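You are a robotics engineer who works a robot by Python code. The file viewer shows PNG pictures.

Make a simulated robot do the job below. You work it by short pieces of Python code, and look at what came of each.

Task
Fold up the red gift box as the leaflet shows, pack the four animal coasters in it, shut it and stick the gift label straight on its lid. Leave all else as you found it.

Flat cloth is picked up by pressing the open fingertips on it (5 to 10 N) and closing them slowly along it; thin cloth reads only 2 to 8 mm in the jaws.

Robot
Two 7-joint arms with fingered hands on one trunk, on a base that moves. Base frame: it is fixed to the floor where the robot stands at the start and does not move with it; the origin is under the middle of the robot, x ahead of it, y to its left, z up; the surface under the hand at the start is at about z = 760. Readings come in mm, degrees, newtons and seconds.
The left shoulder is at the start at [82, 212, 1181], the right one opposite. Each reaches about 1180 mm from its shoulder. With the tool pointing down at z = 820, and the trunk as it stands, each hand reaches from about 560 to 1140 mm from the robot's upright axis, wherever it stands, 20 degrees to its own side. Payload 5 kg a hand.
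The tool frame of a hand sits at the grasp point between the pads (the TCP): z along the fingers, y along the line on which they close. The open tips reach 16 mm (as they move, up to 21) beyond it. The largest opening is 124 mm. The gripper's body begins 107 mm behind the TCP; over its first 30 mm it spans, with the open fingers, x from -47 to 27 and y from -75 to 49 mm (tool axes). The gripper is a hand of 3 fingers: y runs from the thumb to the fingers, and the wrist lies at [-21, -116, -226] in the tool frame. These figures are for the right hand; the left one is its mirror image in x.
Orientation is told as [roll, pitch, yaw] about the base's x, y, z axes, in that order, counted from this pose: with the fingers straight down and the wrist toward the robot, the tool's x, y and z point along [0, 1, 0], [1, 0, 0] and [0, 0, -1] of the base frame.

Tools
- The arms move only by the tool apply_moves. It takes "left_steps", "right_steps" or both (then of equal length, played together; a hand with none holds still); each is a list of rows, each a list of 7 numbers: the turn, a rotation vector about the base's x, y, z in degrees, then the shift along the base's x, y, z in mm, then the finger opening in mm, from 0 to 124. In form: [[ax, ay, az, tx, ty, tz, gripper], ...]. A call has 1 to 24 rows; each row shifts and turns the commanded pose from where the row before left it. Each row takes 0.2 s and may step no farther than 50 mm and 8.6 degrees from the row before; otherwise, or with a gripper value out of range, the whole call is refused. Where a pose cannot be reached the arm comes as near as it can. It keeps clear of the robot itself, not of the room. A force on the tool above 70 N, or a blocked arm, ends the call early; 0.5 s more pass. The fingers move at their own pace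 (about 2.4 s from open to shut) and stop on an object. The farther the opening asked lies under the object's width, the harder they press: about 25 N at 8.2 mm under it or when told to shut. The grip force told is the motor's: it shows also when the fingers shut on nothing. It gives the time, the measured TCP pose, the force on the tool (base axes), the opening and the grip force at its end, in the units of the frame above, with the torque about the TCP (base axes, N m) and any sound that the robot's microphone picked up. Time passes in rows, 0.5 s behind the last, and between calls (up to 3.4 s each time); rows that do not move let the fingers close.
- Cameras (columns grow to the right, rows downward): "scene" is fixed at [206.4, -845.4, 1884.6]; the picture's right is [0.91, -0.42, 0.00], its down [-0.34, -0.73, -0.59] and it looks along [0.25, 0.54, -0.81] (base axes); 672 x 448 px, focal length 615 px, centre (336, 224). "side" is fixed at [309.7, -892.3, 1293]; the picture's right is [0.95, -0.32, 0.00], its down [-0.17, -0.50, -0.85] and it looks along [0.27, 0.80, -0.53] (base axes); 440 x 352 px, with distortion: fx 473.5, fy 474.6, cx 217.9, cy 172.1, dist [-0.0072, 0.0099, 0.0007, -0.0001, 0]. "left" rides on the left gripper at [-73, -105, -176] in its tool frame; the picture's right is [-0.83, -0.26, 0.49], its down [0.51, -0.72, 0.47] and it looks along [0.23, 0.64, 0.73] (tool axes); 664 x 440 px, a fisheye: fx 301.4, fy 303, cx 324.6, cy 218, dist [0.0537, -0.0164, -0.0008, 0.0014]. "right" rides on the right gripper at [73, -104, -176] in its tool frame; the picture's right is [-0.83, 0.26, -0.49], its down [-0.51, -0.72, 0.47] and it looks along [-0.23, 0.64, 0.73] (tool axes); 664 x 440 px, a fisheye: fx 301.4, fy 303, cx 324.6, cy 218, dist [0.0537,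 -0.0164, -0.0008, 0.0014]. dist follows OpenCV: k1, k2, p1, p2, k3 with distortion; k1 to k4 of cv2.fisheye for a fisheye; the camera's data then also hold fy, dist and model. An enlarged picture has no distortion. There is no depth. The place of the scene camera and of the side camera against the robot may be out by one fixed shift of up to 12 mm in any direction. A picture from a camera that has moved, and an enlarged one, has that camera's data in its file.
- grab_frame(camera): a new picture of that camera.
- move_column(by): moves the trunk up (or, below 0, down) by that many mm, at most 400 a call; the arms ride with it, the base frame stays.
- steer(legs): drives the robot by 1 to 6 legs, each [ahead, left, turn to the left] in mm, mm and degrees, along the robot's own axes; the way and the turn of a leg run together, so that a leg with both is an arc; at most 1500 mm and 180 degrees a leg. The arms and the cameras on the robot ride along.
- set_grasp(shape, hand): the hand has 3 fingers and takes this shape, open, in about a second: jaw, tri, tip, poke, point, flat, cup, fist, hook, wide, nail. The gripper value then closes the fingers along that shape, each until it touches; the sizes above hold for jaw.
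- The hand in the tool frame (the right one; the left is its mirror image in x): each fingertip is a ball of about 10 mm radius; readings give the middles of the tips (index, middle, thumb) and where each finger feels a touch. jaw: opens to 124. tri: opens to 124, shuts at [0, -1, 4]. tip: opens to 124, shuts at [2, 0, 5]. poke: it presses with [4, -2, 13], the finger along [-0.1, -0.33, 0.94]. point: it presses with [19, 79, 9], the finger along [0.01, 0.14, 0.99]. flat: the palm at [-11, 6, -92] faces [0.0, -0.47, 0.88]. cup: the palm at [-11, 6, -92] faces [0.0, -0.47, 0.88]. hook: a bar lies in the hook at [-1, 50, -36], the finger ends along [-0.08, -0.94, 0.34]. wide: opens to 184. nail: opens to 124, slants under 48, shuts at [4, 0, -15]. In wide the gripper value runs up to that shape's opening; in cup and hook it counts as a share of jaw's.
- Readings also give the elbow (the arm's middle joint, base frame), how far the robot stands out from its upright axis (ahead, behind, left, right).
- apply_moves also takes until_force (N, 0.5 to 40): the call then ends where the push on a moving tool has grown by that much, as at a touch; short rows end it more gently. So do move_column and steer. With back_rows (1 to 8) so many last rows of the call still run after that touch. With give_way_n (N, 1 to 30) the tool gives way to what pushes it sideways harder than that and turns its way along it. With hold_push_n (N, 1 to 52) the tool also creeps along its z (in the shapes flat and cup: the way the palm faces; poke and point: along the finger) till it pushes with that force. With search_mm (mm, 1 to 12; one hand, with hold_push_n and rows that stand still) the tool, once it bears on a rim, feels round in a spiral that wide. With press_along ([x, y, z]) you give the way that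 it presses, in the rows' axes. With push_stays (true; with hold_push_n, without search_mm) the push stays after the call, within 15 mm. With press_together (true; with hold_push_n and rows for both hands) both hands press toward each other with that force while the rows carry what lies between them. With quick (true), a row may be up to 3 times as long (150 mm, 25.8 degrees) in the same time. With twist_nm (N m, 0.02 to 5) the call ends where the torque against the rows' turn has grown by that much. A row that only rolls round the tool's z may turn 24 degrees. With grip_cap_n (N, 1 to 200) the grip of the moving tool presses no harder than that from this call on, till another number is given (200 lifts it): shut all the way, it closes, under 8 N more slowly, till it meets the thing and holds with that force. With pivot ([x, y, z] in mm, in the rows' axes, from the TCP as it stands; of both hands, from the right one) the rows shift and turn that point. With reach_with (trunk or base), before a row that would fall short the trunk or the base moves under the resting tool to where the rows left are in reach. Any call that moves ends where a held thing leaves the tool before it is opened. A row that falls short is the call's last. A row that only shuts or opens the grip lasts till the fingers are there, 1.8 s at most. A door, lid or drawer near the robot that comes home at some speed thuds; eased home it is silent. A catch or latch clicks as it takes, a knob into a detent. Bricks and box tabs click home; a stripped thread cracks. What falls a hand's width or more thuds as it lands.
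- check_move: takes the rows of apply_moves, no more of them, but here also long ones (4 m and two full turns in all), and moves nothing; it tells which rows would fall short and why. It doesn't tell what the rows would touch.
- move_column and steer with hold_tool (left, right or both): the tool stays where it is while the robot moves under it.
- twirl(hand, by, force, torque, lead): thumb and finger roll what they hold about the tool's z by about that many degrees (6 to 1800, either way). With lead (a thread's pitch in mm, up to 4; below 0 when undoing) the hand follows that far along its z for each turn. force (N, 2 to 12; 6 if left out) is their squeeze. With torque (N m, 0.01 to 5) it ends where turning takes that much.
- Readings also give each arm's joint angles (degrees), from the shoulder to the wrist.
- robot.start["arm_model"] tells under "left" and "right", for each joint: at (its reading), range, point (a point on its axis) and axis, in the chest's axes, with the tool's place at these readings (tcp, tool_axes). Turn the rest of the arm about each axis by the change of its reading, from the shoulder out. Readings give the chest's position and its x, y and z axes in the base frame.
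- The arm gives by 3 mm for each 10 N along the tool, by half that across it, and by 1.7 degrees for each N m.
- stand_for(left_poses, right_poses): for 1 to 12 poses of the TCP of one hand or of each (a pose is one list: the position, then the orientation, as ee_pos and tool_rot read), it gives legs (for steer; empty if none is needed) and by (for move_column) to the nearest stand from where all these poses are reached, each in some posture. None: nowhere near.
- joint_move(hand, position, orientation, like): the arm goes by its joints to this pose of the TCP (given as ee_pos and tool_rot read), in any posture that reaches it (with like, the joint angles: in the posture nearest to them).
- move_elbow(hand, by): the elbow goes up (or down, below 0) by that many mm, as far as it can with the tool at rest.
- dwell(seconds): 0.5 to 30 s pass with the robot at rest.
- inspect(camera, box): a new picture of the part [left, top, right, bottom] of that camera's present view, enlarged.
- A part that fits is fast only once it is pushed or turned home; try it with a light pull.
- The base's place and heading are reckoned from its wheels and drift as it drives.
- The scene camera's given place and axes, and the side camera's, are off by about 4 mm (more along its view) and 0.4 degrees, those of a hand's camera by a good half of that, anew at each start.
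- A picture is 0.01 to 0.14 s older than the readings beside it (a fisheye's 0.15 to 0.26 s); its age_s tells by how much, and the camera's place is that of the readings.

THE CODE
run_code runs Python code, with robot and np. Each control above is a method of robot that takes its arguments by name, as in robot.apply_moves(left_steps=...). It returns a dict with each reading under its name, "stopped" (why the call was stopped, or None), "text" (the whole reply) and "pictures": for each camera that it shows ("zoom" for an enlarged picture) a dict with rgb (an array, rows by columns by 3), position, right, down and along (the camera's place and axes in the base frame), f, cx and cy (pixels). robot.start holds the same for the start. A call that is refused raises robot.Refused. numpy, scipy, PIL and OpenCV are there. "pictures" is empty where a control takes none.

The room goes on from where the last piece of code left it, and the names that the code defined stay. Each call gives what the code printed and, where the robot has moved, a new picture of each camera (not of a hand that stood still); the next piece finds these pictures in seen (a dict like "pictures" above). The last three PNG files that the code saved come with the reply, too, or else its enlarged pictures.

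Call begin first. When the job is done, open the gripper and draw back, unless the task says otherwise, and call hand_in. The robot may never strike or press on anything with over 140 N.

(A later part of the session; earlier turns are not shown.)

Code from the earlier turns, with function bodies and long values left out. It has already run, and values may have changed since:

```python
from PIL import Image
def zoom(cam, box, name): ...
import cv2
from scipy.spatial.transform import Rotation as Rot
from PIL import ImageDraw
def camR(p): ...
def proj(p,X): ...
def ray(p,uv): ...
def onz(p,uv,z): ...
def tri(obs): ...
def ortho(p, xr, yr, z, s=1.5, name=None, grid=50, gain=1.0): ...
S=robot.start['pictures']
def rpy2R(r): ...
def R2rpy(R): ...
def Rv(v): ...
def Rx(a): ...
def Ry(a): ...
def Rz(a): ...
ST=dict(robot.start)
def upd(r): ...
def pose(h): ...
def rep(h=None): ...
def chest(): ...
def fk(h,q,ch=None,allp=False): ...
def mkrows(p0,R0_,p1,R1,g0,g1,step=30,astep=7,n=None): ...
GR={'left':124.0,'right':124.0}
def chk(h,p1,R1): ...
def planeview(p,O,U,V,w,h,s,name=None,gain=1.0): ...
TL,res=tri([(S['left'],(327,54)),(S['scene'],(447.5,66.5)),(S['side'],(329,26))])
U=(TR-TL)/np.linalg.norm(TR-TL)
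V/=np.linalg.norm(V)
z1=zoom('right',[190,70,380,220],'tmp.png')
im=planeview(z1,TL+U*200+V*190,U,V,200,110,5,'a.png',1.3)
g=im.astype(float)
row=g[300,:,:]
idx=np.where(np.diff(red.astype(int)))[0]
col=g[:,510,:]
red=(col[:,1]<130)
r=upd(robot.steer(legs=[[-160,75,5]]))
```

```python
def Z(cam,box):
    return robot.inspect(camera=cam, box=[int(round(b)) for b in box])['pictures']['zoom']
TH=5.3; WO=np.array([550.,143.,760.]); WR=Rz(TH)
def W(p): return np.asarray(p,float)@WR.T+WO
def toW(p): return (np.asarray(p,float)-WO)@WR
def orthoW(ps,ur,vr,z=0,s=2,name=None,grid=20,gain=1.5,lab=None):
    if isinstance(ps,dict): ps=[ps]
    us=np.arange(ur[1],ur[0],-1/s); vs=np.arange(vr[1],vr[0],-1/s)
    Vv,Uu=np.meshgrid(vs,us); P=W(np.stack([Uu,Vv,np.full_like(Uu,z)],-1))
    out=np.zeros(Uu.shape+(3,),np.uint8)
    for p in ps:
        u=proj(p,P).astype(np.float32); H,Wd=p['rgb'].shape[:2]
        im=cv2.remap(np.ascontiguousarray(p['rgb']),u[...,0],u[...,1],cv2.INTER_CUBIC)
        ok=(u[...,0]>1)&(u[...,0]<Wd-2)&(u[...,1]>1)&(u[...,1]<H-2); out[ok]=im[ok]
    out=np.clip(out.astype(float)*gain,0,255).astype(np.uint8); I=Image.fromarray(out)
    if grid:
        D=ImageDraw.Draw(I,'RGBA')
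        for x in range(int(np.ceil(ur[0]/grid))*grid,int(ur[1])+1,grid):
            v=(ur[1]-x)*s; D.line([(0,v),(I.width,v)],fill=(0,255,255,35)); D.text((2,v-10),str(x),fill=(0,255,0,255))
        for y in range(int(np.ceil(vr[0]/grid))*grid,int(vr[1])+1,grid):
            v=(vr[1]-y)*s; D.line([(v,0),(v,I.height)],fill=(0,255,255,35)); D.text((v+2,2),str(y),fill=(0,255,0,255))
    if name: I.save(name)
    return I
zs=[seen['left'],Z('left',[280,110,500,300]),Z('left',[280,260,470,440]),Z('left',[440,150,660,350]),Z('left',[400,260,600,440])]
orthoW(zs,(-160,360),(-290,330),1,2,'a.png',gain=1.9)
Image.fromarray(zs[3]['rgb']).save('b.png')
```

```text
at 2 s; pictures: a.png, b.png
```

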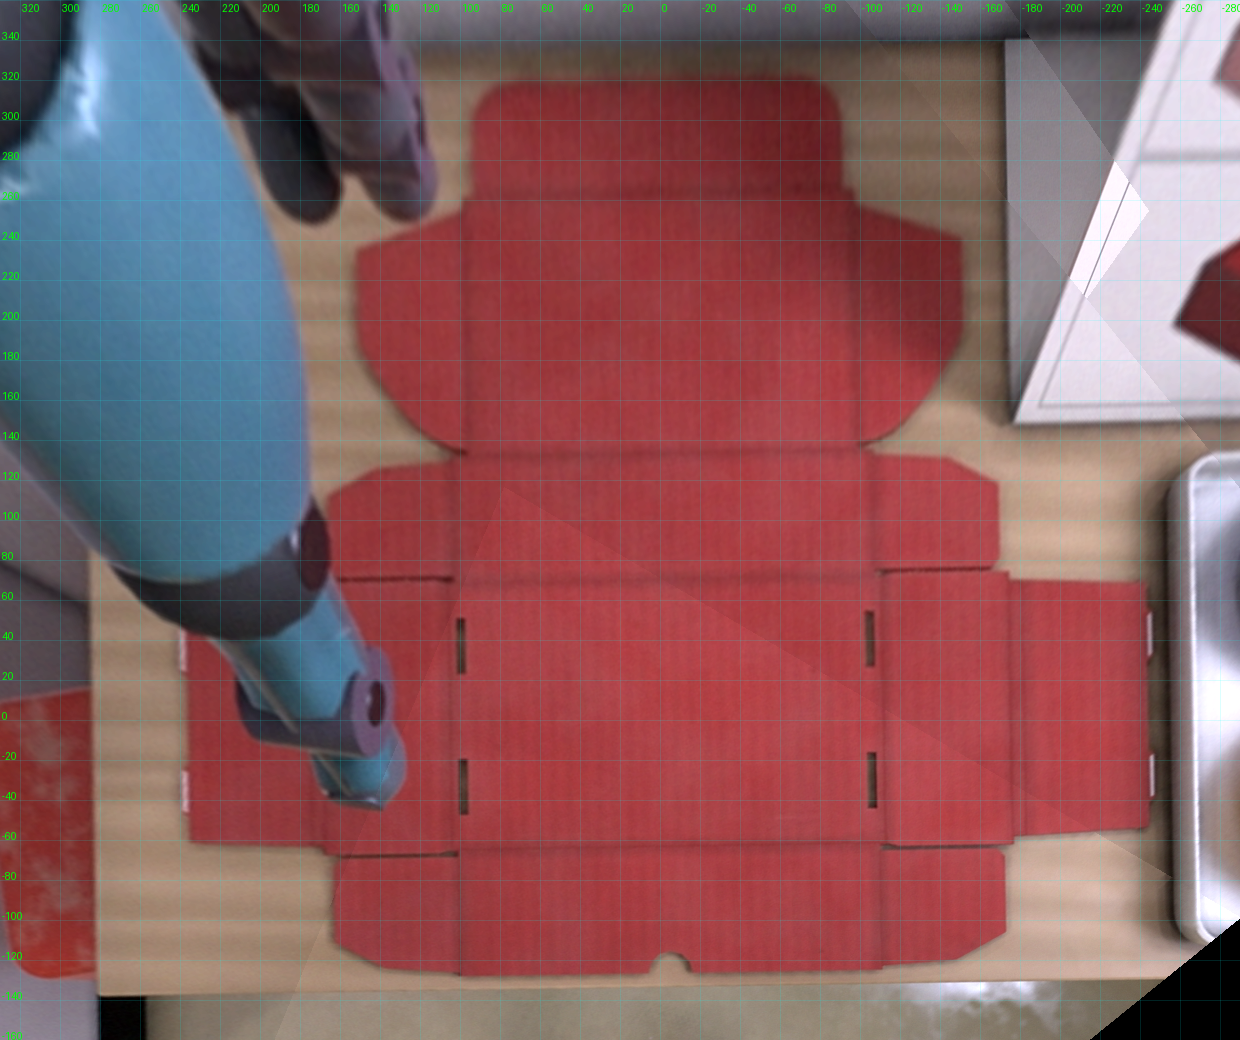

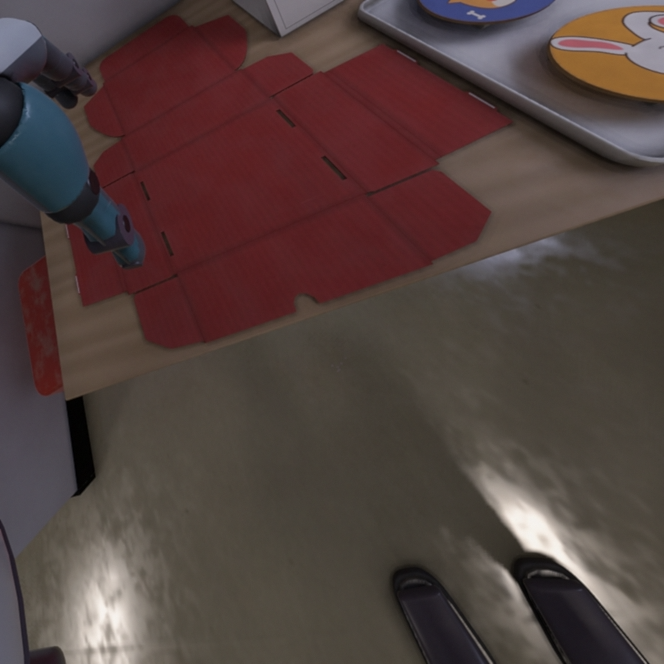

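```python
def tile(ims,cols,name,size=None):
    ims=[Image.fromarray(i) if isinstance(i,np.ndarray) else i for i in ims]
    if size: ims=[i.resize(size,Image.LANCZOS) for i in ims]
    w=max(i.width for i in ims); h=max(i.height for i in ims); rows=(len(ims)+cols-1)//cols
    T=Image.new('RGB',(w*cols,h*rows))
    for k,i in enumerate(ims): T.paste(i,((k%cols)*w,(k//cols)*h))
    T.save(name)
def bright(im,g=1.5): return np.clip(im.astype(float)*g,0,255).astype(np.uint8)
def hold(h,g,n=1,**kw):
    GR[h]=g; return upd(robot.apply_moves(**{h+'_steps':[[0,0,0,0,0,0,g]]*n},**kw))
ims=[]
for sh,g in [('poke',None),('point',None),('nail',124),('nail',45),('nail',0),('tip',0)]:
    if ST['right_shape']!=sh: upd(robot.set_grasp(shape=sh,hand='right'))
    if g is not None: hold('right',g,2)
    print(sh,g,ST['right_fingertips'],ST['right_gripper_width'])
    ims.append(bright(Z('side',[70,20,270,190])['rgb']))
tile(ims,3,'a.png')
```

```text
poke None [[4.5, 5.1, 4.9], [-12.2, -4.5, -50.9], [12.4, -1.0, -45.3]] 0.0
point None [[19.1, 80.3, -1.5], [-14.1, -9.3, -67.0], [24.8, 41.0, -32.7]] 0.0
nail 124 [[1.0, 70.4, 3.1], [-13.1, -3.8, -56.7], [-0.2, -72.5, 2.0]] 118.4
nail 45 [[4.7, 32.1, -14.7], [-13.1, -3.8, -56.7], [3.3, -32.6, -15.5]] 45.0
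nail 0 [[6.2, 5.2, -14.6], [-13.4, -4.0, -58.1], [2.7, -9.2, -16.4]] 0.0
tip 0 [[3.5, 4.4, 4.5], [-13.1, -5.7, -60.3], [-0.4, -9.5, 2.3]] 0.0
at 18 s; pictures: scene, right, side, a.png
```

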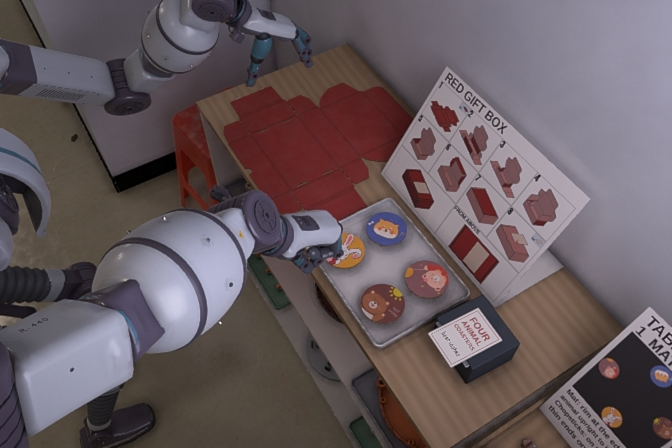

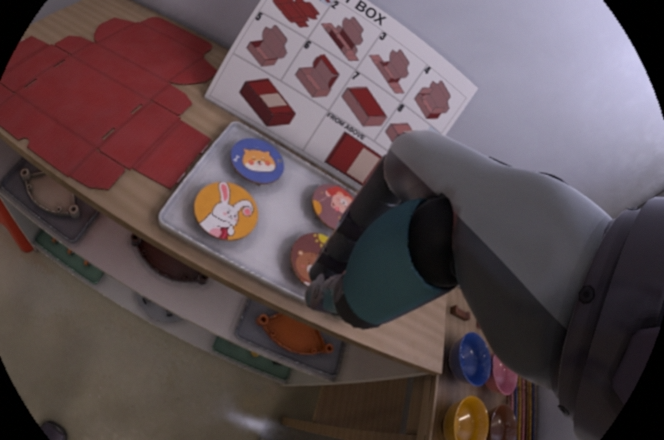

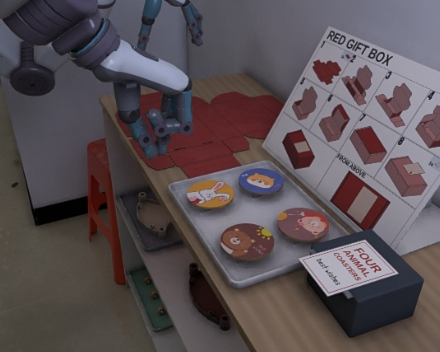

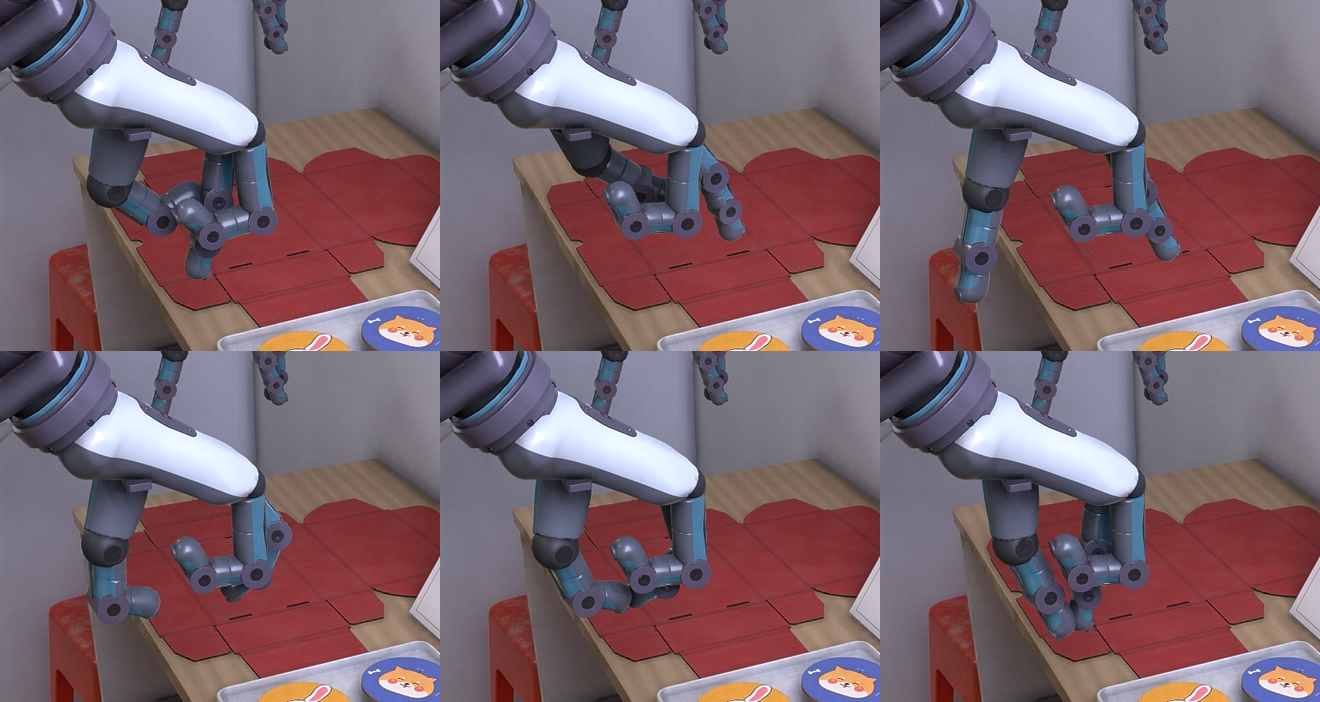

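```python
TH=6.3; WR=Rz(TH)
def RW(rpy): return WR@rpy2R(rpy)
def rpyW(R): return R2rpy(WR.T@R)
def tips(h):
    p,R=pose(h); return toW(p+np.array(ST[h+'_fingertips'],float)@R.T)
def repw(h=None):
    for hh in ([h] if h else ['left','right']):
        p,R=pose(hh)
        print(hh,'W',toW(p),'rpy',rpyW(R),'F',np.array(ST[hh+'_force'])@WR,'w',ST[hh+'_gripper_width'],'ff',ST[hh+'_finger_force'],ST[hh+'_shape'],'\n   tips',np.round(tips(hh),1).tolist(),'elb',toW(ST[hh+'_elbow']).round(),'q',np.round(ST[hh+'_joint angles']).astype(int))
    if ST.get('stopped'): print('STOPPED',ST['stopped'])
BASEKEYS=set(robot.start.keys())
def extra(r):
    e={k:v for k,v in r.items() if k not in BASEKEYS and k not in('pictures','text','stopped')}
    if e: print('  *',e)
    if r.get('stopped'): print('  * stopped:',r['stopped'])
def tgt(h,pos,rpy=None,tip=None):
    R=pose(h)[1] if rpy is None else (RW(rpy) if np.ndim(rpy)==1 else rpy)
    P=W(pos)-(R@np.asarray(tip,float) if tip is not None else 0)
    return P,R
def pathrows(h,way,g=None,step=25,astep=6,start=None):
    p,R=start if start is not None else pose(h); rows=[]; g=GR[h] if g is None else g
    for P,RR in way:
        rows+=mkrows(p,R,P,RR,g,g,step,astep); p,R=np.array(P),RR
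    return rows
def run(h,rows,quiet=False,**kw):
    r=None
    for i in range(0,len(rows),24):
        r=upd(robot.apply_moves(**{h+'_steps':rows[i:i+24]},**kw)); GR[h]=rows[min(i+23,len(rows)-1)][6]
        if not quiet: extra(r)
        if r['stopped']: break
    return r
def reach(h,rows):
    # merges rows to 24 at most
    if len(rows)>24:
        k=int(np.ceil(len(rows)/24)); rr=[]
        for i in range(0,len(rows),k):
            R=np.eye(3); d=np.zeros(3)
            for x in rows[i:i+k]: R=Rv(x[:3])@R; d+=x[3:6]
            rr.append(list(map(float,list(Rot.from_matrix(R).as_rotvec(degrees=True))+list(d)+[x[6]])))
        rows=rr
    r=robot.check_move(**{h+'_steps':rows}); ok='every row is in reach' in r['text']
    return ok,r['text']
def mv(h,pos,rpy=None,tip=None,g=None,step=25,astep=6,check=True,**kw):
    rows=pathrows(h,[tgt(h,pos,rpy,tip)],g,step,astep)
    if check:
        ok,t=reach(h,rows)
        if not ok: raise RuntimeError(t)
    return run(h,rows,**kw)
def mvs(h,lst,tip=None,g=None,step=25,astep=6,check=True,**kw):
    rows=pathrows(h,[tgt(h,p,r,tip) for p,r in lst],g,step,astep)
    if check:
        ok,t=reach(h,rows)
        if not ok: raise RuntimeError(t)
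    return run(h,rows,**kw)
def rel(h,d,g=None,step=10,**kw):
    d=WR@np.asarray(d,float); n=max(1,int(np.ceil(np.linalg.norm(d)/step))); g=GR[h] if g is None else g
    return run(h,[list(map(float,[0,0,0,*(d/n),g]))]*n,**kw)
repw()
for yaw in (-45,-60,-90):
    print(yaw,reach('left',pathrows('left',[tgt('left',[0,0,120],[0,0,yaw]),tgt('left',[0,0,15],[0,0,yaw]),tgt('left',[-100,30,15],[0,0,yaw])])))
```

```text
left W [ 11.7  73.6 192.1] rpy [-0.1  0.  -1.1] F [-1.  -0.1 -0.1] w 123.8 ff 0.1 jaw 
   tips [[82.8, 62.9, 187.9], [82.6, 87.8, 187.3], [-60.4, 74.5, 189.4]] elb [-297.  326.   93.] q [  72   16  -27  118   18 -113   34]
right W [-187.5 -421.7  201.8] rpy [ 0.   0.  -1.4] F [-0.5 -0.6  0.9] w 0.0 ff 24.8 tip 
   tips [[-183.0, -418.3, 197.3], [-193.5, -434.6, 262.1], [-197.0, -421.8, 199.5]] elb [-640. -639.  634.] q [ 39 118 -23 137  63 -36  63]
-45 (True, 'every row is in reach\nleft fingertips at the last pose, as now bent (base frame): [[497.0, 110.0, 772.0], [513.0, 130.0, 771.0], [391.0, 207.0, 774.0]]')
-60 (True, 'every row is in reach\nleft fingertips at the last pose, as now bent (base frame): [[482.0, 100.0, 772.0], [502.0, 114.0, 771.0], [405.0, 220.0, 774.0]]')
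-90 (True, 'every row is in reach\nleft fingertips at the last pose, as now bent (base frame): [[446.0, 90.0, 772.0], [471.0, 93.0, 771.0], [440.0, 233.0, 774.0]]')
at 18 s; pictures: scene, side
```

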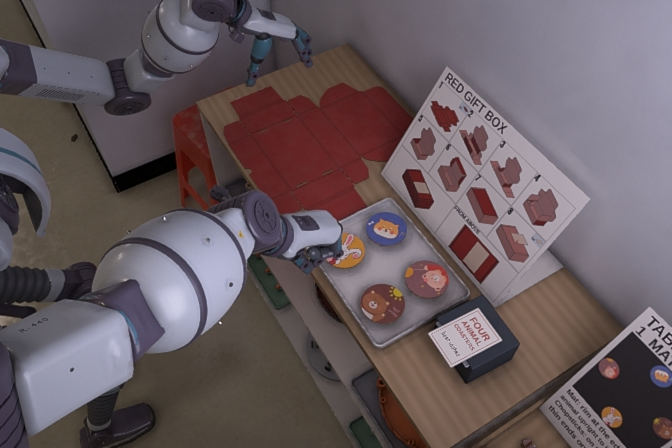

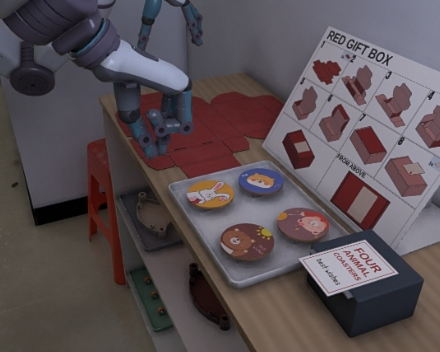

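```python
upd(robot.set_grasp(shape='jaw',hand='right')); GR['right']=124.
mv('left',[0,30,170],[0,0,-45]); repw('left')
mv('left',[0,0,100],[0,0,-90]); repw('left')
```

```text
* {"left joints allow a turn about the tool's z of": [190.0, -50.0]}
left W [  0.2  31.9 170.5] rpy [  0.2   0.1 -45.3] F [-0.1 -0.6 -1.2] w 123.8 ff 0.2 jaw 
   tips [[43.7, -25.3, 166.1], [61.0, -7.3, 165.6], [-50.8, 82.8, 167.9]] elb [-302.  351.   94.] q [ 72  19 -25 113  45 -99   2]
  * {"left joints allow a turn about the tool's z of": [150.0, -110.0]}
left W [ -0.1  -3.  101.5] rpy [ -0.1   0.1 -89.9] F [-0.9  0.4 -0.5] w 123.8 ff 0.1 jaw 
   tips [[-9.3, -74.2, 97.2], [15.6, -73.6, 96.5], [-0.7, 69.1, 98.9]] elb [-286.  337.  105.] q [ 74  18 -31  97  68 -97 -40]
at 23 s; pictures: scene, right, left, side
```

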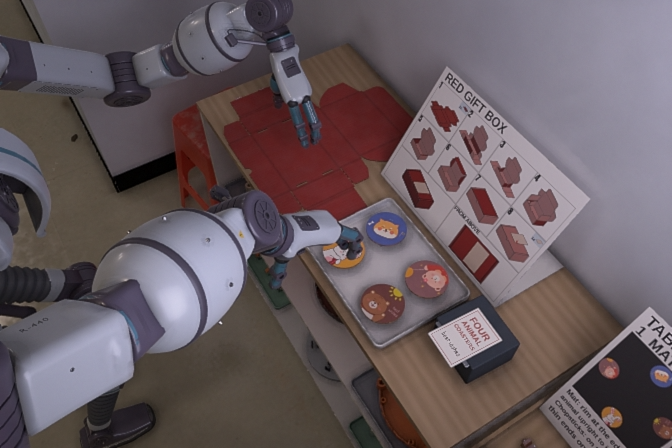

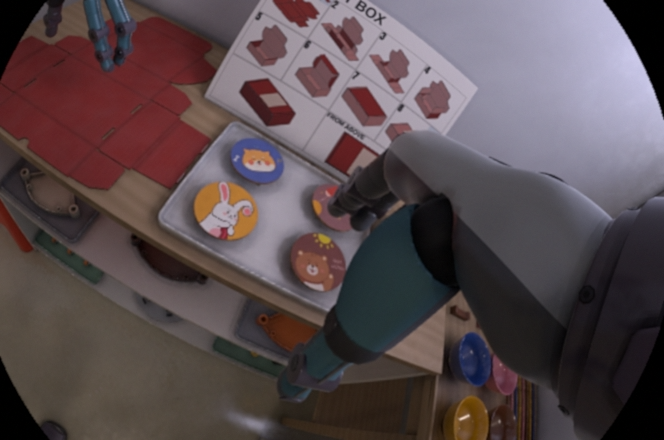

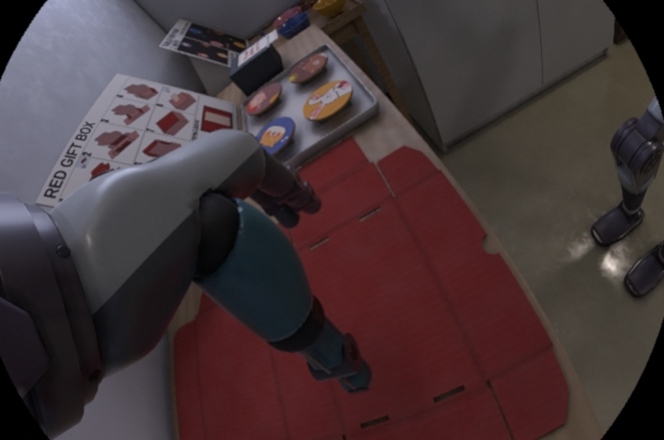

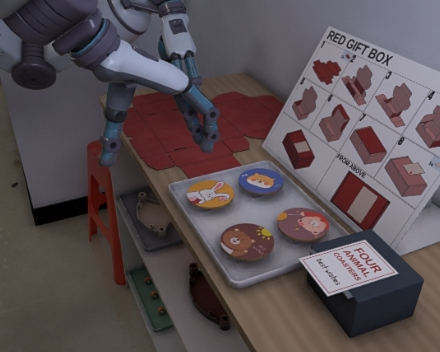

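```python
zs=[seen['left'],Z('left',[300,130,520,330]),Z('left',[360,240,590,440])]
orthoW(zs,(-160,160),(-290,200),1,2,'a.png',gain=1.9)
mv('left',[4,0,30],[0.8,0,-90]); repw('left')
r=rel('left',[0,0,-25],step=2,until_force=3); repw('left'); print(r['text'])
```

```text
* {"left joints allow a turn about the tool's z of": [150.0, -160.0]}
left W [ 3.9 -2.  28.2] rpy [  0.7   0.1 -89.9] F [-0.1  0.2  0.4] w 123.8 ff 0.1 jaw 
   tips [[-5.2, -73.2, 23.8], [19.7, -72.6, 23.5], [3.4, 70.1, 25.6]] elb [-317.  346.   79.] q [ 70  19 -32  94  66 -91 -46]
  * {"left joints allow a turn about the tool's z of": [150.0, -160.0], 'stopped in row 8 (left hand)': "the force on the tool changed by as much as was asked; the commanded pose now lies on the row's line, as far along as the tool got"}
  * stopped: stopped in row 8 (left hand): the force on the tool changed by as much as was asked; the commanded pose now lies on the row's line, as far along as the tool got
left W [ 2.5  0.1 17.7] rpy [  0.8  -0.2 -89.7] F [-0.2  0.  -0.1] w 123.8 ff 0.1 jaw 
   tips [[-6.3, -71.1, 13.6], [18.9, -71.8, 13.0], [1.8, 72.2, 14.7]] elb [-320.  347.   75.] q [ 69  19 -32  94  65 -90 -46]
STOPPED stopped in row 8 (left hand): the force on the tool changed by as much as was asked; the commanded pose now lies on the row's line, as far along as the tool got
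clock: 26.0
left_ee_pos: [552.5, 143.4, 777.7]
left_tool_rot: [0.8, -0.2, -83.4]
left_force: [-0.2, 0.0, -0.1]
left_torque: [-0.04, 0.01, -0.01]
left_gripper_width: 123.8
left_finger_force: 0.1
left_shape: jaw
left_fingertips: [[-9.3, 71.2, 4.2], [15.9, 72.0, 5.2], [-0.4, -72.1, 2.7]]
left_joint angles: [68.9, 19.0, -32.2, 94.3, 65.4, -90.5, -46.3]
left_elbow: [194.2, 453.0, 835.2]
right_ee_pos: [409.8, -296.8, 961.8]
right_tool_rot: [0.0, 0.0, 4.9]
right_force: [0.9, 0.4, -0.4]
right_torque: [0.0, -0.02, -0.01]
right_gripper_width: 118.0
right_finger_force: 0.0
right_shape: jaw
right_fingertips: [[9.0, 71.1, 4.9], [-16.2, 71.6, 5.5], [0.9, -72.9, 1.9]]
right_joint angles: [39.1, 117.8, -22.8, 137.1, 62.8, -36.1, 62.8]
right_elbow: [-15.8, -562.1, 1394.4]
left joints allow a turn about the tool's z of: [150.0, -160.0]
trunk travel left (down, up): [-376.0, 188.0]
robot x, y, heading: [-158.0, 68.3, 5.1]
stands out: [789.0, 278.0, 439.0, 737.0]
chest position: [-94.5, 74.6, 1191.4]
chest axes: [[0.8522, 0.0754, -0.5177], [-0.0881, 0.9961, 0.0], [0.5157, 0.0456, 0.8556]]
stopped in row 8 (left hand): the force on the tool changed by as much as was asked; the commanded pose now lies on the row's line, as far along as the tool got
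at 26 s; pictures: scene, left, side, a.png
```

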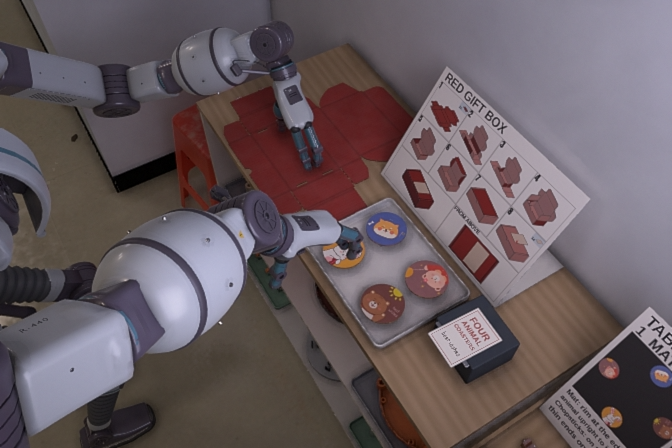

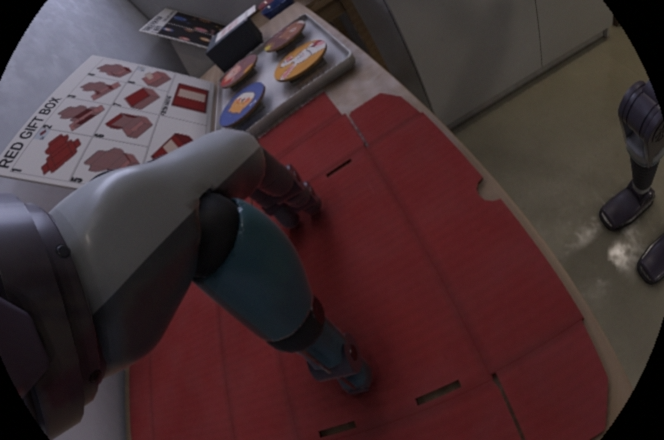

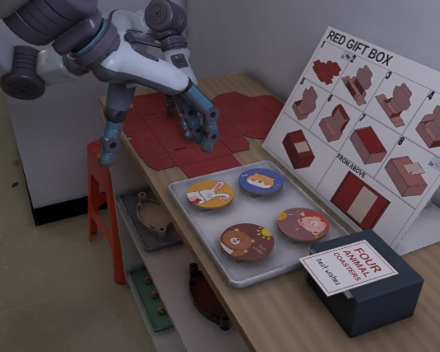

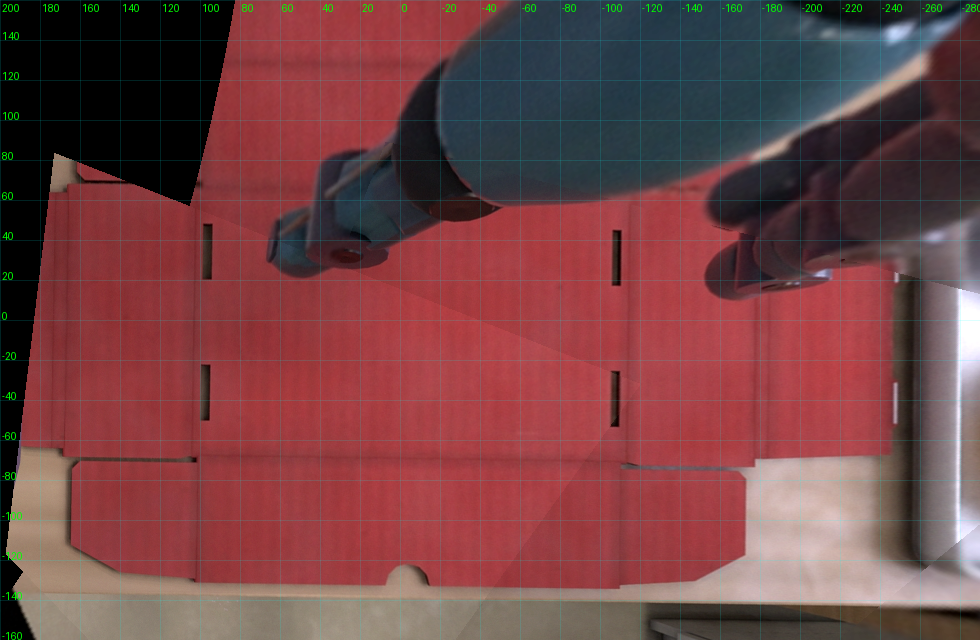

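```python
def zoomW(cam,pts,margin=12,p=None):
    p=p or robot.grab_frame(camera=cam)['pictures'][cam]
    uv=proj(p,W(pts)); H,Wd=p['rgb'].shape[:2]
    lo=np.clip(uv.min(0)-margin,0,[Wd-20,H-20]); hi=np.clip(uv.max(0)+margin,lo+20,[Wd,H])
    return Z(cam,[lo[0],lo[1],hi[0],hi[1]]),p
SL=np.array([[36,98,1],[-34,98,1],[36,-106,1],[-34,-106,1]],float)
def findslot(z,c,dbg=None):
    s=5; I=np.array(orthoW(z,(c[0]-30,c[0]+30),(c[1]-18,c[1]+18),1,s,grid=0,gain=1)).astype(float)
    if dbg is not None: dbg.append(bright(I.astype(np.uint8),2))
    f=(I[...,0]-I[...,1])/(I.sum(-1)+10); med=np.median(f)
    m=(f<med*0.72).astype(np.uint8)
    n,lab,st,cen=cv2.connectedComponentsWithStats(m)
    for k in range(1,n):
        w,h=st[k,2]/s,st[k,3]/s
        if 24<h<33 and 2<w<8 and st[k,4]/s/s>40:
            cx=st[k,0]+st[k,2]/2-0.5; cy=st[k,1]+st[k,3]/2-0.5
            return np.array([c[0]+30-cy/s,c[1]+18-cen[k][0]/s,1])
    return None
CAL=[]
def calobs(cam,dbg=None):
    p=robot.grab_frame(camera=cam)['pictures'][cam]; out=[]
    H,Wd=p['rgb'].shape[:2]
    for i,c in enumerate(SL):
        uv=proj(p,W(c))
        if not(10<uv[0]<Wd-10 and 10<uv[1]<H-10): out.append(None); continue
        z,_=zoomW(cam,[c+[a,b,0] for a in(-32,32) for b in(-20,20)],4,p)
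        q=findslot(z,c,dbg); out.append(None if q is None else q[:2].round(1).tolist())
        if q is not None:
            d=W(q)-np.array(z['position']); d/=np.linalg.norm(d)
            CAL.append(dict(cam=cam,i=i,o=np.array(z['position'],float),R=camR(p).T,d=d))
    print(cam,out)
dbg=[]
mv('left',[0,0,70],[0,0,-90],quiet=True); calobs('left',dbg)
mv('left',[40,60,170],[0,0,-90],quiet=True); calobs('left',dbg)
mv('left',[20,80,150],[0,0,-45],quiet=True); calobs('left',dbg)
mv('left',[0,130,120],[0,0,0],quiet=True); calobs('left',dbg)
mv('left',[-20,170,200],[0,0,20],quiet=True); calobs('left',dbg)
calobs('scene',dbg); calobs('side',dbg); calobs('right',dbg)
tile(dbg,10,'a.png',(120,200)); repw('left')
```

```text
left [[35.1, 97.0], [-36.4, 97.2], [35.4, -110.7], [-36.2, -110.9]]
left [[34.3, 100.1], [-36.5, 100.2], [34.3, -105.9], [-36.8, -106.0]]
left [[33.4, 99.6], [-37.0, 98.1], [38.0, -104.2], [-32.3, -105.6]]
left [[36.6, 102.8], [-33.9, 101.9], [39.3, -101.5], [-31.4, -102.3]]
left [[37.3, 102.2], [-33.8, 101.8], [39.1, -105.2], [-32.6, -105.6]]
scene [[43.8, 106.3], [-26.9, 106.3], [42.6, -99.2], [-28.1, -99.2]]
side [None, [-26.0, 103.7], None, [-27.7, -101.1]]
right [[28.5, 97.4], [-41.8, 97.6], [29.4, -105.5], [-41.4, -105.6]]
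left W [-21.3 169.9 202.2] rpy [ 0.3 -0.2 20.3] F [ 0.1  0.2 -0.3] w 123.8 ff 0.1 jaw 
   tips [[48.7, 185.9, 198.2], [40.7, 209.8, 197.3], [-88.8, 144.5, 199.2]] elb [-304.  492.  194.] q [  82   39  -42  124   32 -115   68]
at 34 s; pictures: scene, left, side, a.png
```

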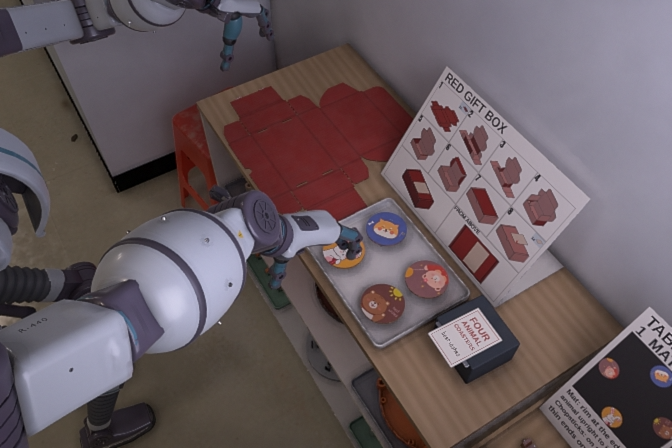

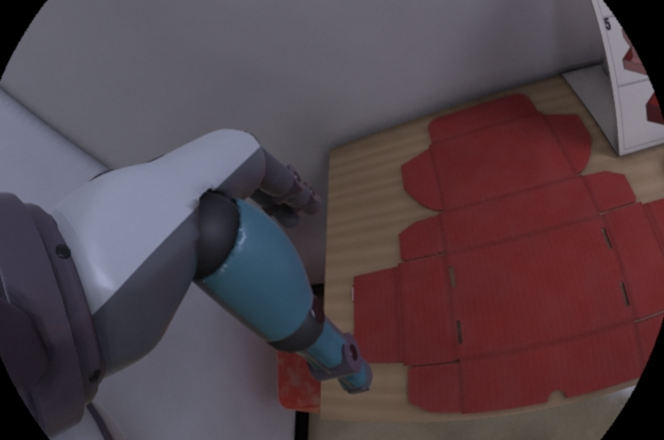

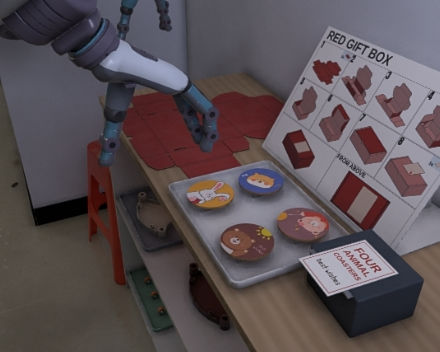

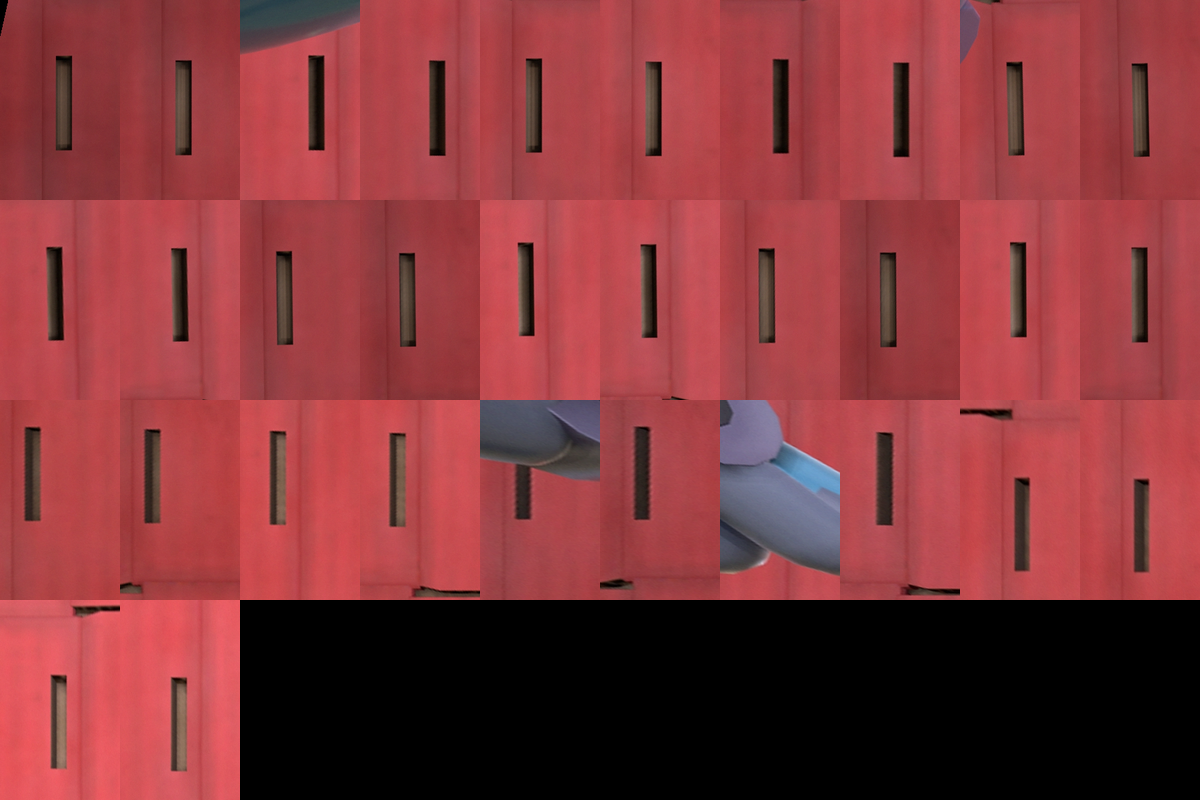

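```python
dbg=[]
mv('left',[-60,290,200],[0,0,-20],quiet=True); calobs('left',dbg)
mv('right',[-60,-220,190],[0,0,-15],quiet=True); calobs('right',dbg); repw('right')
mv('right',[0,-130,120],[0,0,0],quiet=True); calobs('right',dbg); repw('right')
mv('right',[20,-80,150],[0,0,45],quiet=True); calobs('right',dbg); repw('right')
```

```text
left [[34.4, 95.9], [-36.7, 96.7], [33.2, -112.9], [-38.3, -112.3]]
right [[33.5, 103.8], [-37.1, 103.9], [33.6, -101.2], [-37.4, -101.1]]
right W [ -59.  -218.8  190.7] rpy [ -0.3   0.3 -14.7] F [-0.1  0.5  0.6] w 118.0 ff 0.0 jaw 
   tips [[12.1, -228.1, 185.4], [7.1, -251.9, 185.7], [-129.3, -199.4, 189.2]] elb [-367. -533.  653.] q [-14 136  35 129  60 -58 104]
right [[31.5, 102.1], [-39.4, 102.2], [31.9, -103.4], [-39.3, -103.3]]
right W [  -1.4 -131.4  119. ] rpy [ 0.2 -0.5 -0.2] F [0.5 0.2 0. ] w 118.0 ff 0.1 jaw 
   tips [[69.7, -122.7, 114.8], [70.9, -147.0, 114.9], [-74.3, -130.3, 116.5]] elb [-283. -509.  549.] q [-36 139  52 120  51 -56  94]
right [[32.2, 102.0], [-39.2, 101.9], [53.7, -121.9], [-39.7, -104.3]]
right W [ 20.2 -79.9 150.5] rpy [-0.1 -0.1 45. ] F [-0.1  0.2  0.7] w 118.0 ff 0.2 jaw 
   tips [[64.1, -23.3, 145.7], [82.1, -39.6, 146.0], [-32.0, -130.8, 148.5]] elb [-284. -509.  550.] q [-36 139  55 109  83 -31  26]
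at 42 s; pictures: scene, right, left, side, 130_zoom.png, 131_zoom.png, 132_zoom.png
```

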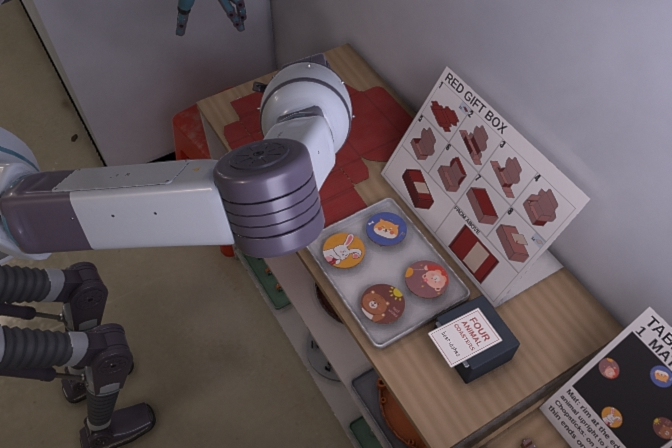

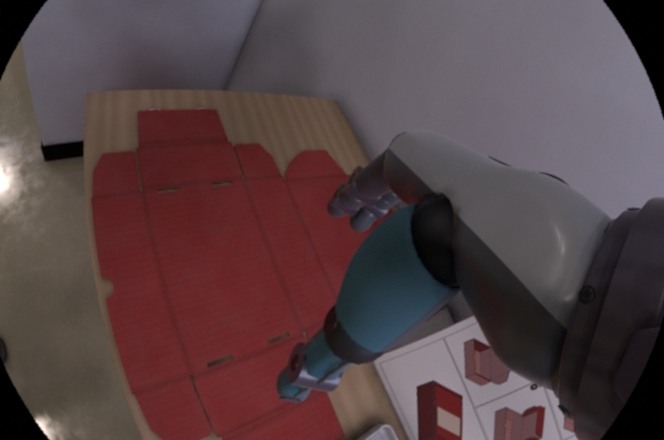

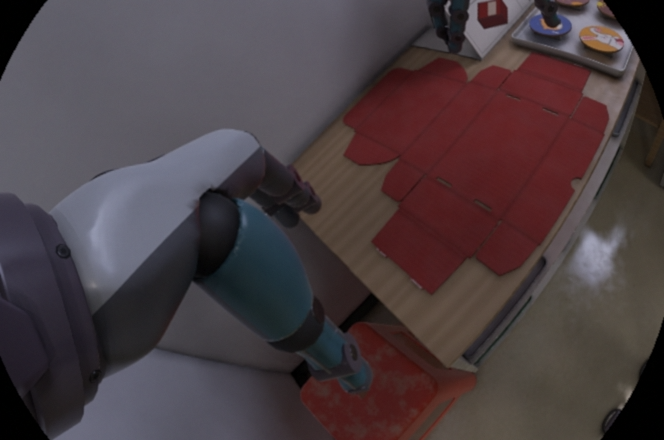

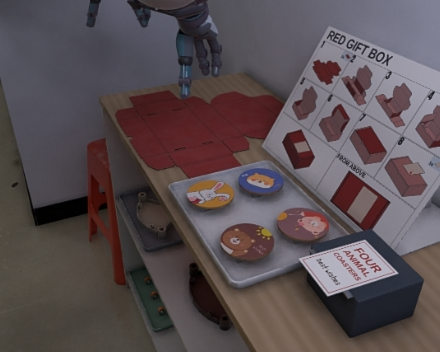

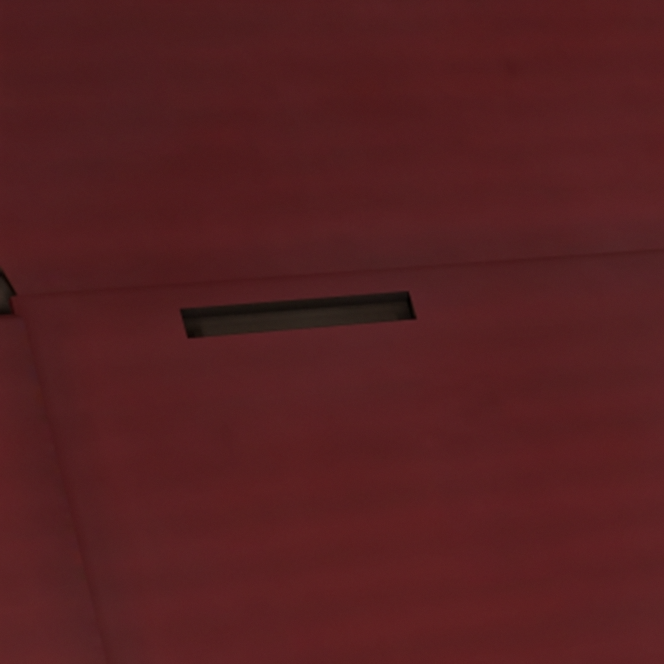

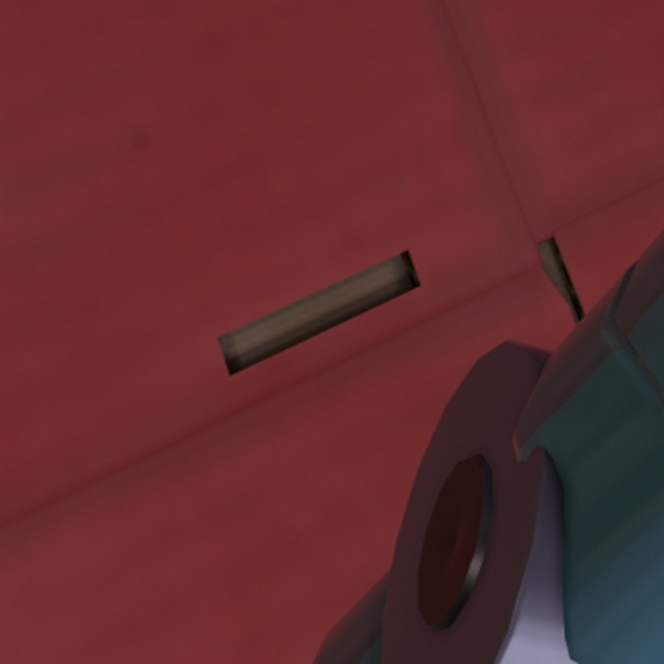

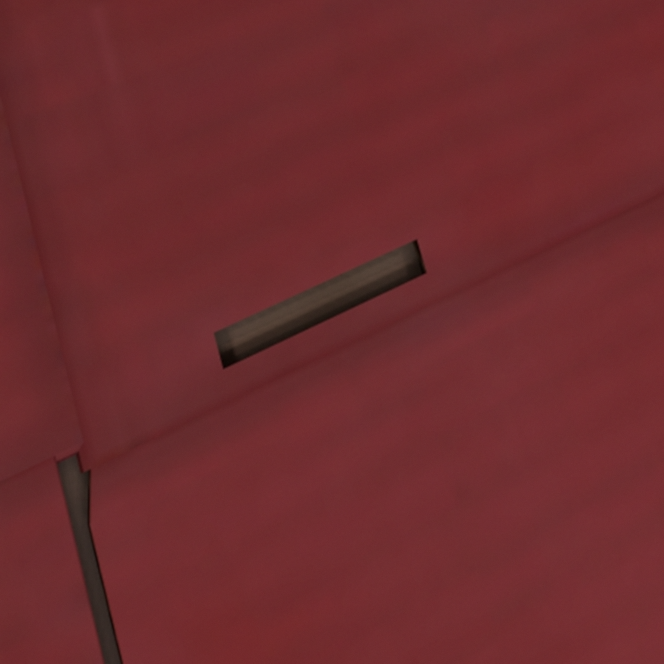

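```python
mv('right',[40,-60,170],[0,0,90],quiet=True); calobs('right',dbg); repw('right')
mv('right',[10,-10,80],[0,0,90],quiet=True); calobs('right',dbg); repw('right')
from scipy.optimize import least_squares
cams=['left','right','scene','side']
def resid(x,ret=False):
    cu,cv,a,du,dv,zz=x[:6]; out=[]; rr=[]
    pts=np.array([[du,dv,0],[-du,dv,0],[du,-dv,0],[-du,-dv,0]])@Rz(a).T+[cu,cv,zz]
    for o in CAL:
        k=cams.index(o['cam']); t=x[6+6*k:9+6*k]; w=x[9+6*k:12+6*k]
        oo=o['o']+o['R']@t; d=o['R']@Rv(w)@o['R'].T@o['d']
        e=W(pts[o['i']])-oo; e=e-d*(e@d); rr.append(e)
    rr=np.array(rr)
    if ret: return rr
    out=list(rr.ravel()/1.5)+[(zz-1.5)/1.0]
    for k in range(4):
        out+=list(x[6+6*k:9+6*k]/(2.5 if k<2 else 10))+list(x[9+6*k:12+6*k]/(0.3 if k<2 else 0.4))
    return np.array(out)
x0=np.zeros(30); x0[3:6]=[35.3,102.5,1.5]
sol=least_squares(resid,x0,loss='soft_l1'); e=np.linalg.norm(resid(sol.x,True),axis=1)
CAL=[o for o,ee in zip(CAL,e) if ee<8]
sol=least_squares(resid,sol.x); x=sol.x
print(np.round(x[:6],2).tolist()); 
for k,c in enumerate(cams): print(c,np.round(x[6+6*k:12+6*k],2).tolist())
print([(o['cam'][0],round(float(np.linalg.norm(ee)),1)) for o,ee in zip(CAL,resid(x,True))])
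CORR={c:(x[6+6*k:9+6*k].copy(),x[9+6*k:12+6*k].copy()) for k,c in enumerate(cams)}
Image.new('RGB',(8,8)).save('a.png')
```

```text
right [[31.5, 103.1], [-39.3, 102.0], [33.8, -103.0], [-37.0, -103.9]]
right W [ 39.1 -59.2 169.3] rpy [ 0.   0.2 90. ] F [-0.1  0.3  0.1] w 118.0 ff 0.0 jaw 
   tips [[30.1, 11.9, 164.2], [54.4, 13.1, 164.3], [38.2, -132.1, 167.7]] elb [-245. -480.  466.] q [-51 142  75  90 125 -54 -52]
right [[31.9, 103.5], [-39.1, 103.2], [31.2, -102.2], [-39.7, -102.0]]
right W [ 10.7 -11.6  81.5] rpy [ 0.   0.4 90.1] F [ 0.5 -0.4  0.2] w 118.0 ff 0.1 jaw 
   tips [[1.6, 59.4, 76.1], [25.9, 60.6, 76.3], [9.9, -84.6, 80.1]] elb [-229. -461.  433.] q [-56 145  72  94 119 -45 -48]
[-2.04, -0.4, 0.33, 35.38, 102.3, 1.84]
left [4.74, 1.94, -1.4, -0.22, -0.61, 0.02]
right [2.32, 2.0, 0.43, 0.33, -0.16, 0.26]
scene [-1.19, 2.01, -1.46, -0.13, -0.18, -0.25]
side [-2.99, 1.25, -2.21, -0.04, -0.29, -0.13]
[('l', 1.4), ('l', 1.2), ('l', 2.3), ('l', 2.1), ('l', 2.1), ('l', 2.5), ('l', 2.0), ('l', 2.1), ('l', 2.2), ('l', 2.2), ('l', 3.3), ('l', 3.4), ('l', 0.8), ('l', 0.4), ('l', 3.7), ('l', 3.7), ('l', 0.8), ('l', 1.2), ('l', 2.0), ('l', 2.2), ('s', 0.5), ('s', 0.8), ('s', 0.7), ('s', 0.5), ('s', 1.0), ('s', 0.9), ('r', 0.7), ('r', 0.9), ('r', 1.9), ('r', 2.4), ('l', 2.9), ('l', 2.1), ('l', 4.7), ('l', 4.2), ('r', 2.1), ('r', 2.2), ('r', 0.7), ('r', 1.0), ('r', 0.6), ('r', 0.8), ('r', 2.4), ('r', 2.4), ('r', 0.7), ('r', 0.4), ('r', 2.3), ('r', 1.6), ('r', 1.3), ('r', 0.5), ('r', 0.7), ('r', 1.1), ('r', 1.4), ('r', 2.0), ('r', 2.1)]
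at 45 s; pictures: scene, right, side, a.png
```

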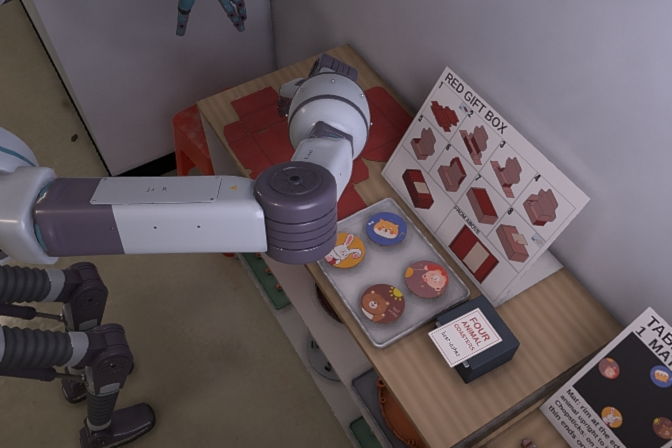

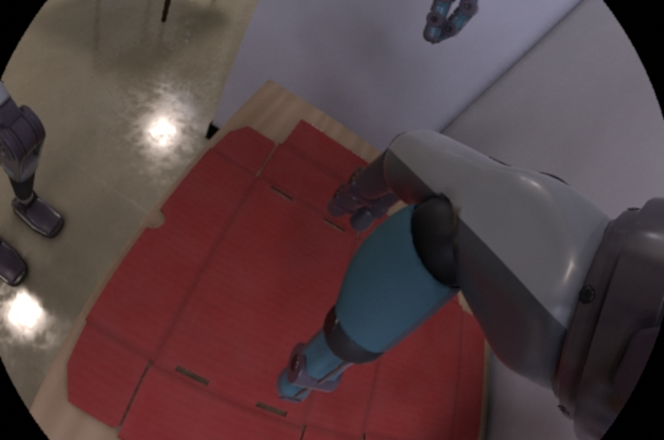

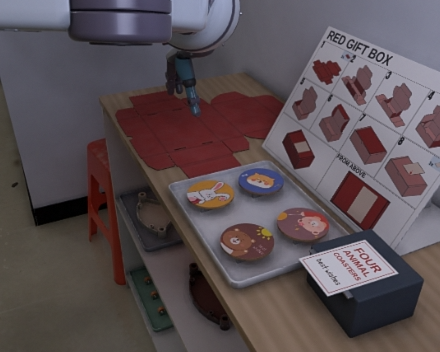

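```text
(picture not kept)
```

```python
def fix(cam,p,parent=None):
    Rc=camR(parent or p).T; t,w=CORR[cam]; Rw=Rc@Rv(w)@Rc.T
    q=dict(p); q['position']=np.array(p['position'],float)+Rc@t
    for k in('right','down','along'): q[k]=Rw@np.array(p[k],float)
    return q
def grab(cam):
    p=robot.grab_frame(camera=cam)['pictures'][cam]; q=fix(cam,p); q['raw']=p; q['cam']=cam; return q
def zoomB(cam,box,p=None):
    p=p or grab(cam); return fix(cam,Z(cam,box),p['raw'])
def zoomW(cam,pts,margin=10,p=None):
    p=p or grab(cam)
    uv=proj(p,W(pts)); H,Wd=p['rgb'].shape[:2]; uv=uv[uv[:,0]>-5000]
    lo=np.clip(uv.min(0)-margin,0,[Wd-20,H-20]); hi=np.clip(uv.max(0)+margin,lo+20,[Wd,H])
    return zoomB(cam,[lo[0],lo[1],hi[0],hi[1]],p)
def cube(ur,vr,zr=(0,0)): return np.array([[a,b,c] for a in ur for b in vr for c in zr],float)
# move W onto the blank
WO=W([-2.04,-0.4,0]); TH+=0.33; WR=Rz(TH); print(WO,TH)
mv('right',[-150,-250,170],[0,0,20],quiet=True); repw('right')
p=grab('left')
zs=[zoomW('left',cube((u,u+160),(v,v+170)),4,p) for u in(-140,10,170) for v in(-260,-90,80)]
orthoW(zs,(-150,330),(-260,260),1.8,2.5,'a.png',gain=1.9);
```

```text
[548.  142.4 760. ] 6.63
right W [-150.7 -249.1  168.3] rpy [ 0.3 -0.6 19.8] F [ 0.3 -0.2 -0.6] w 118.0 ff 0.0 jaw 
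   tips [[-86.8, -216.6, 164.2], [-77.4, -239.1, 164.3], [-219.6, -272.9, 165.6]] elb [-504. -660.  481.] q [-28 105  51 138  59 -51  52]
at 48 s; pictures: scene, right, side, a.png
```

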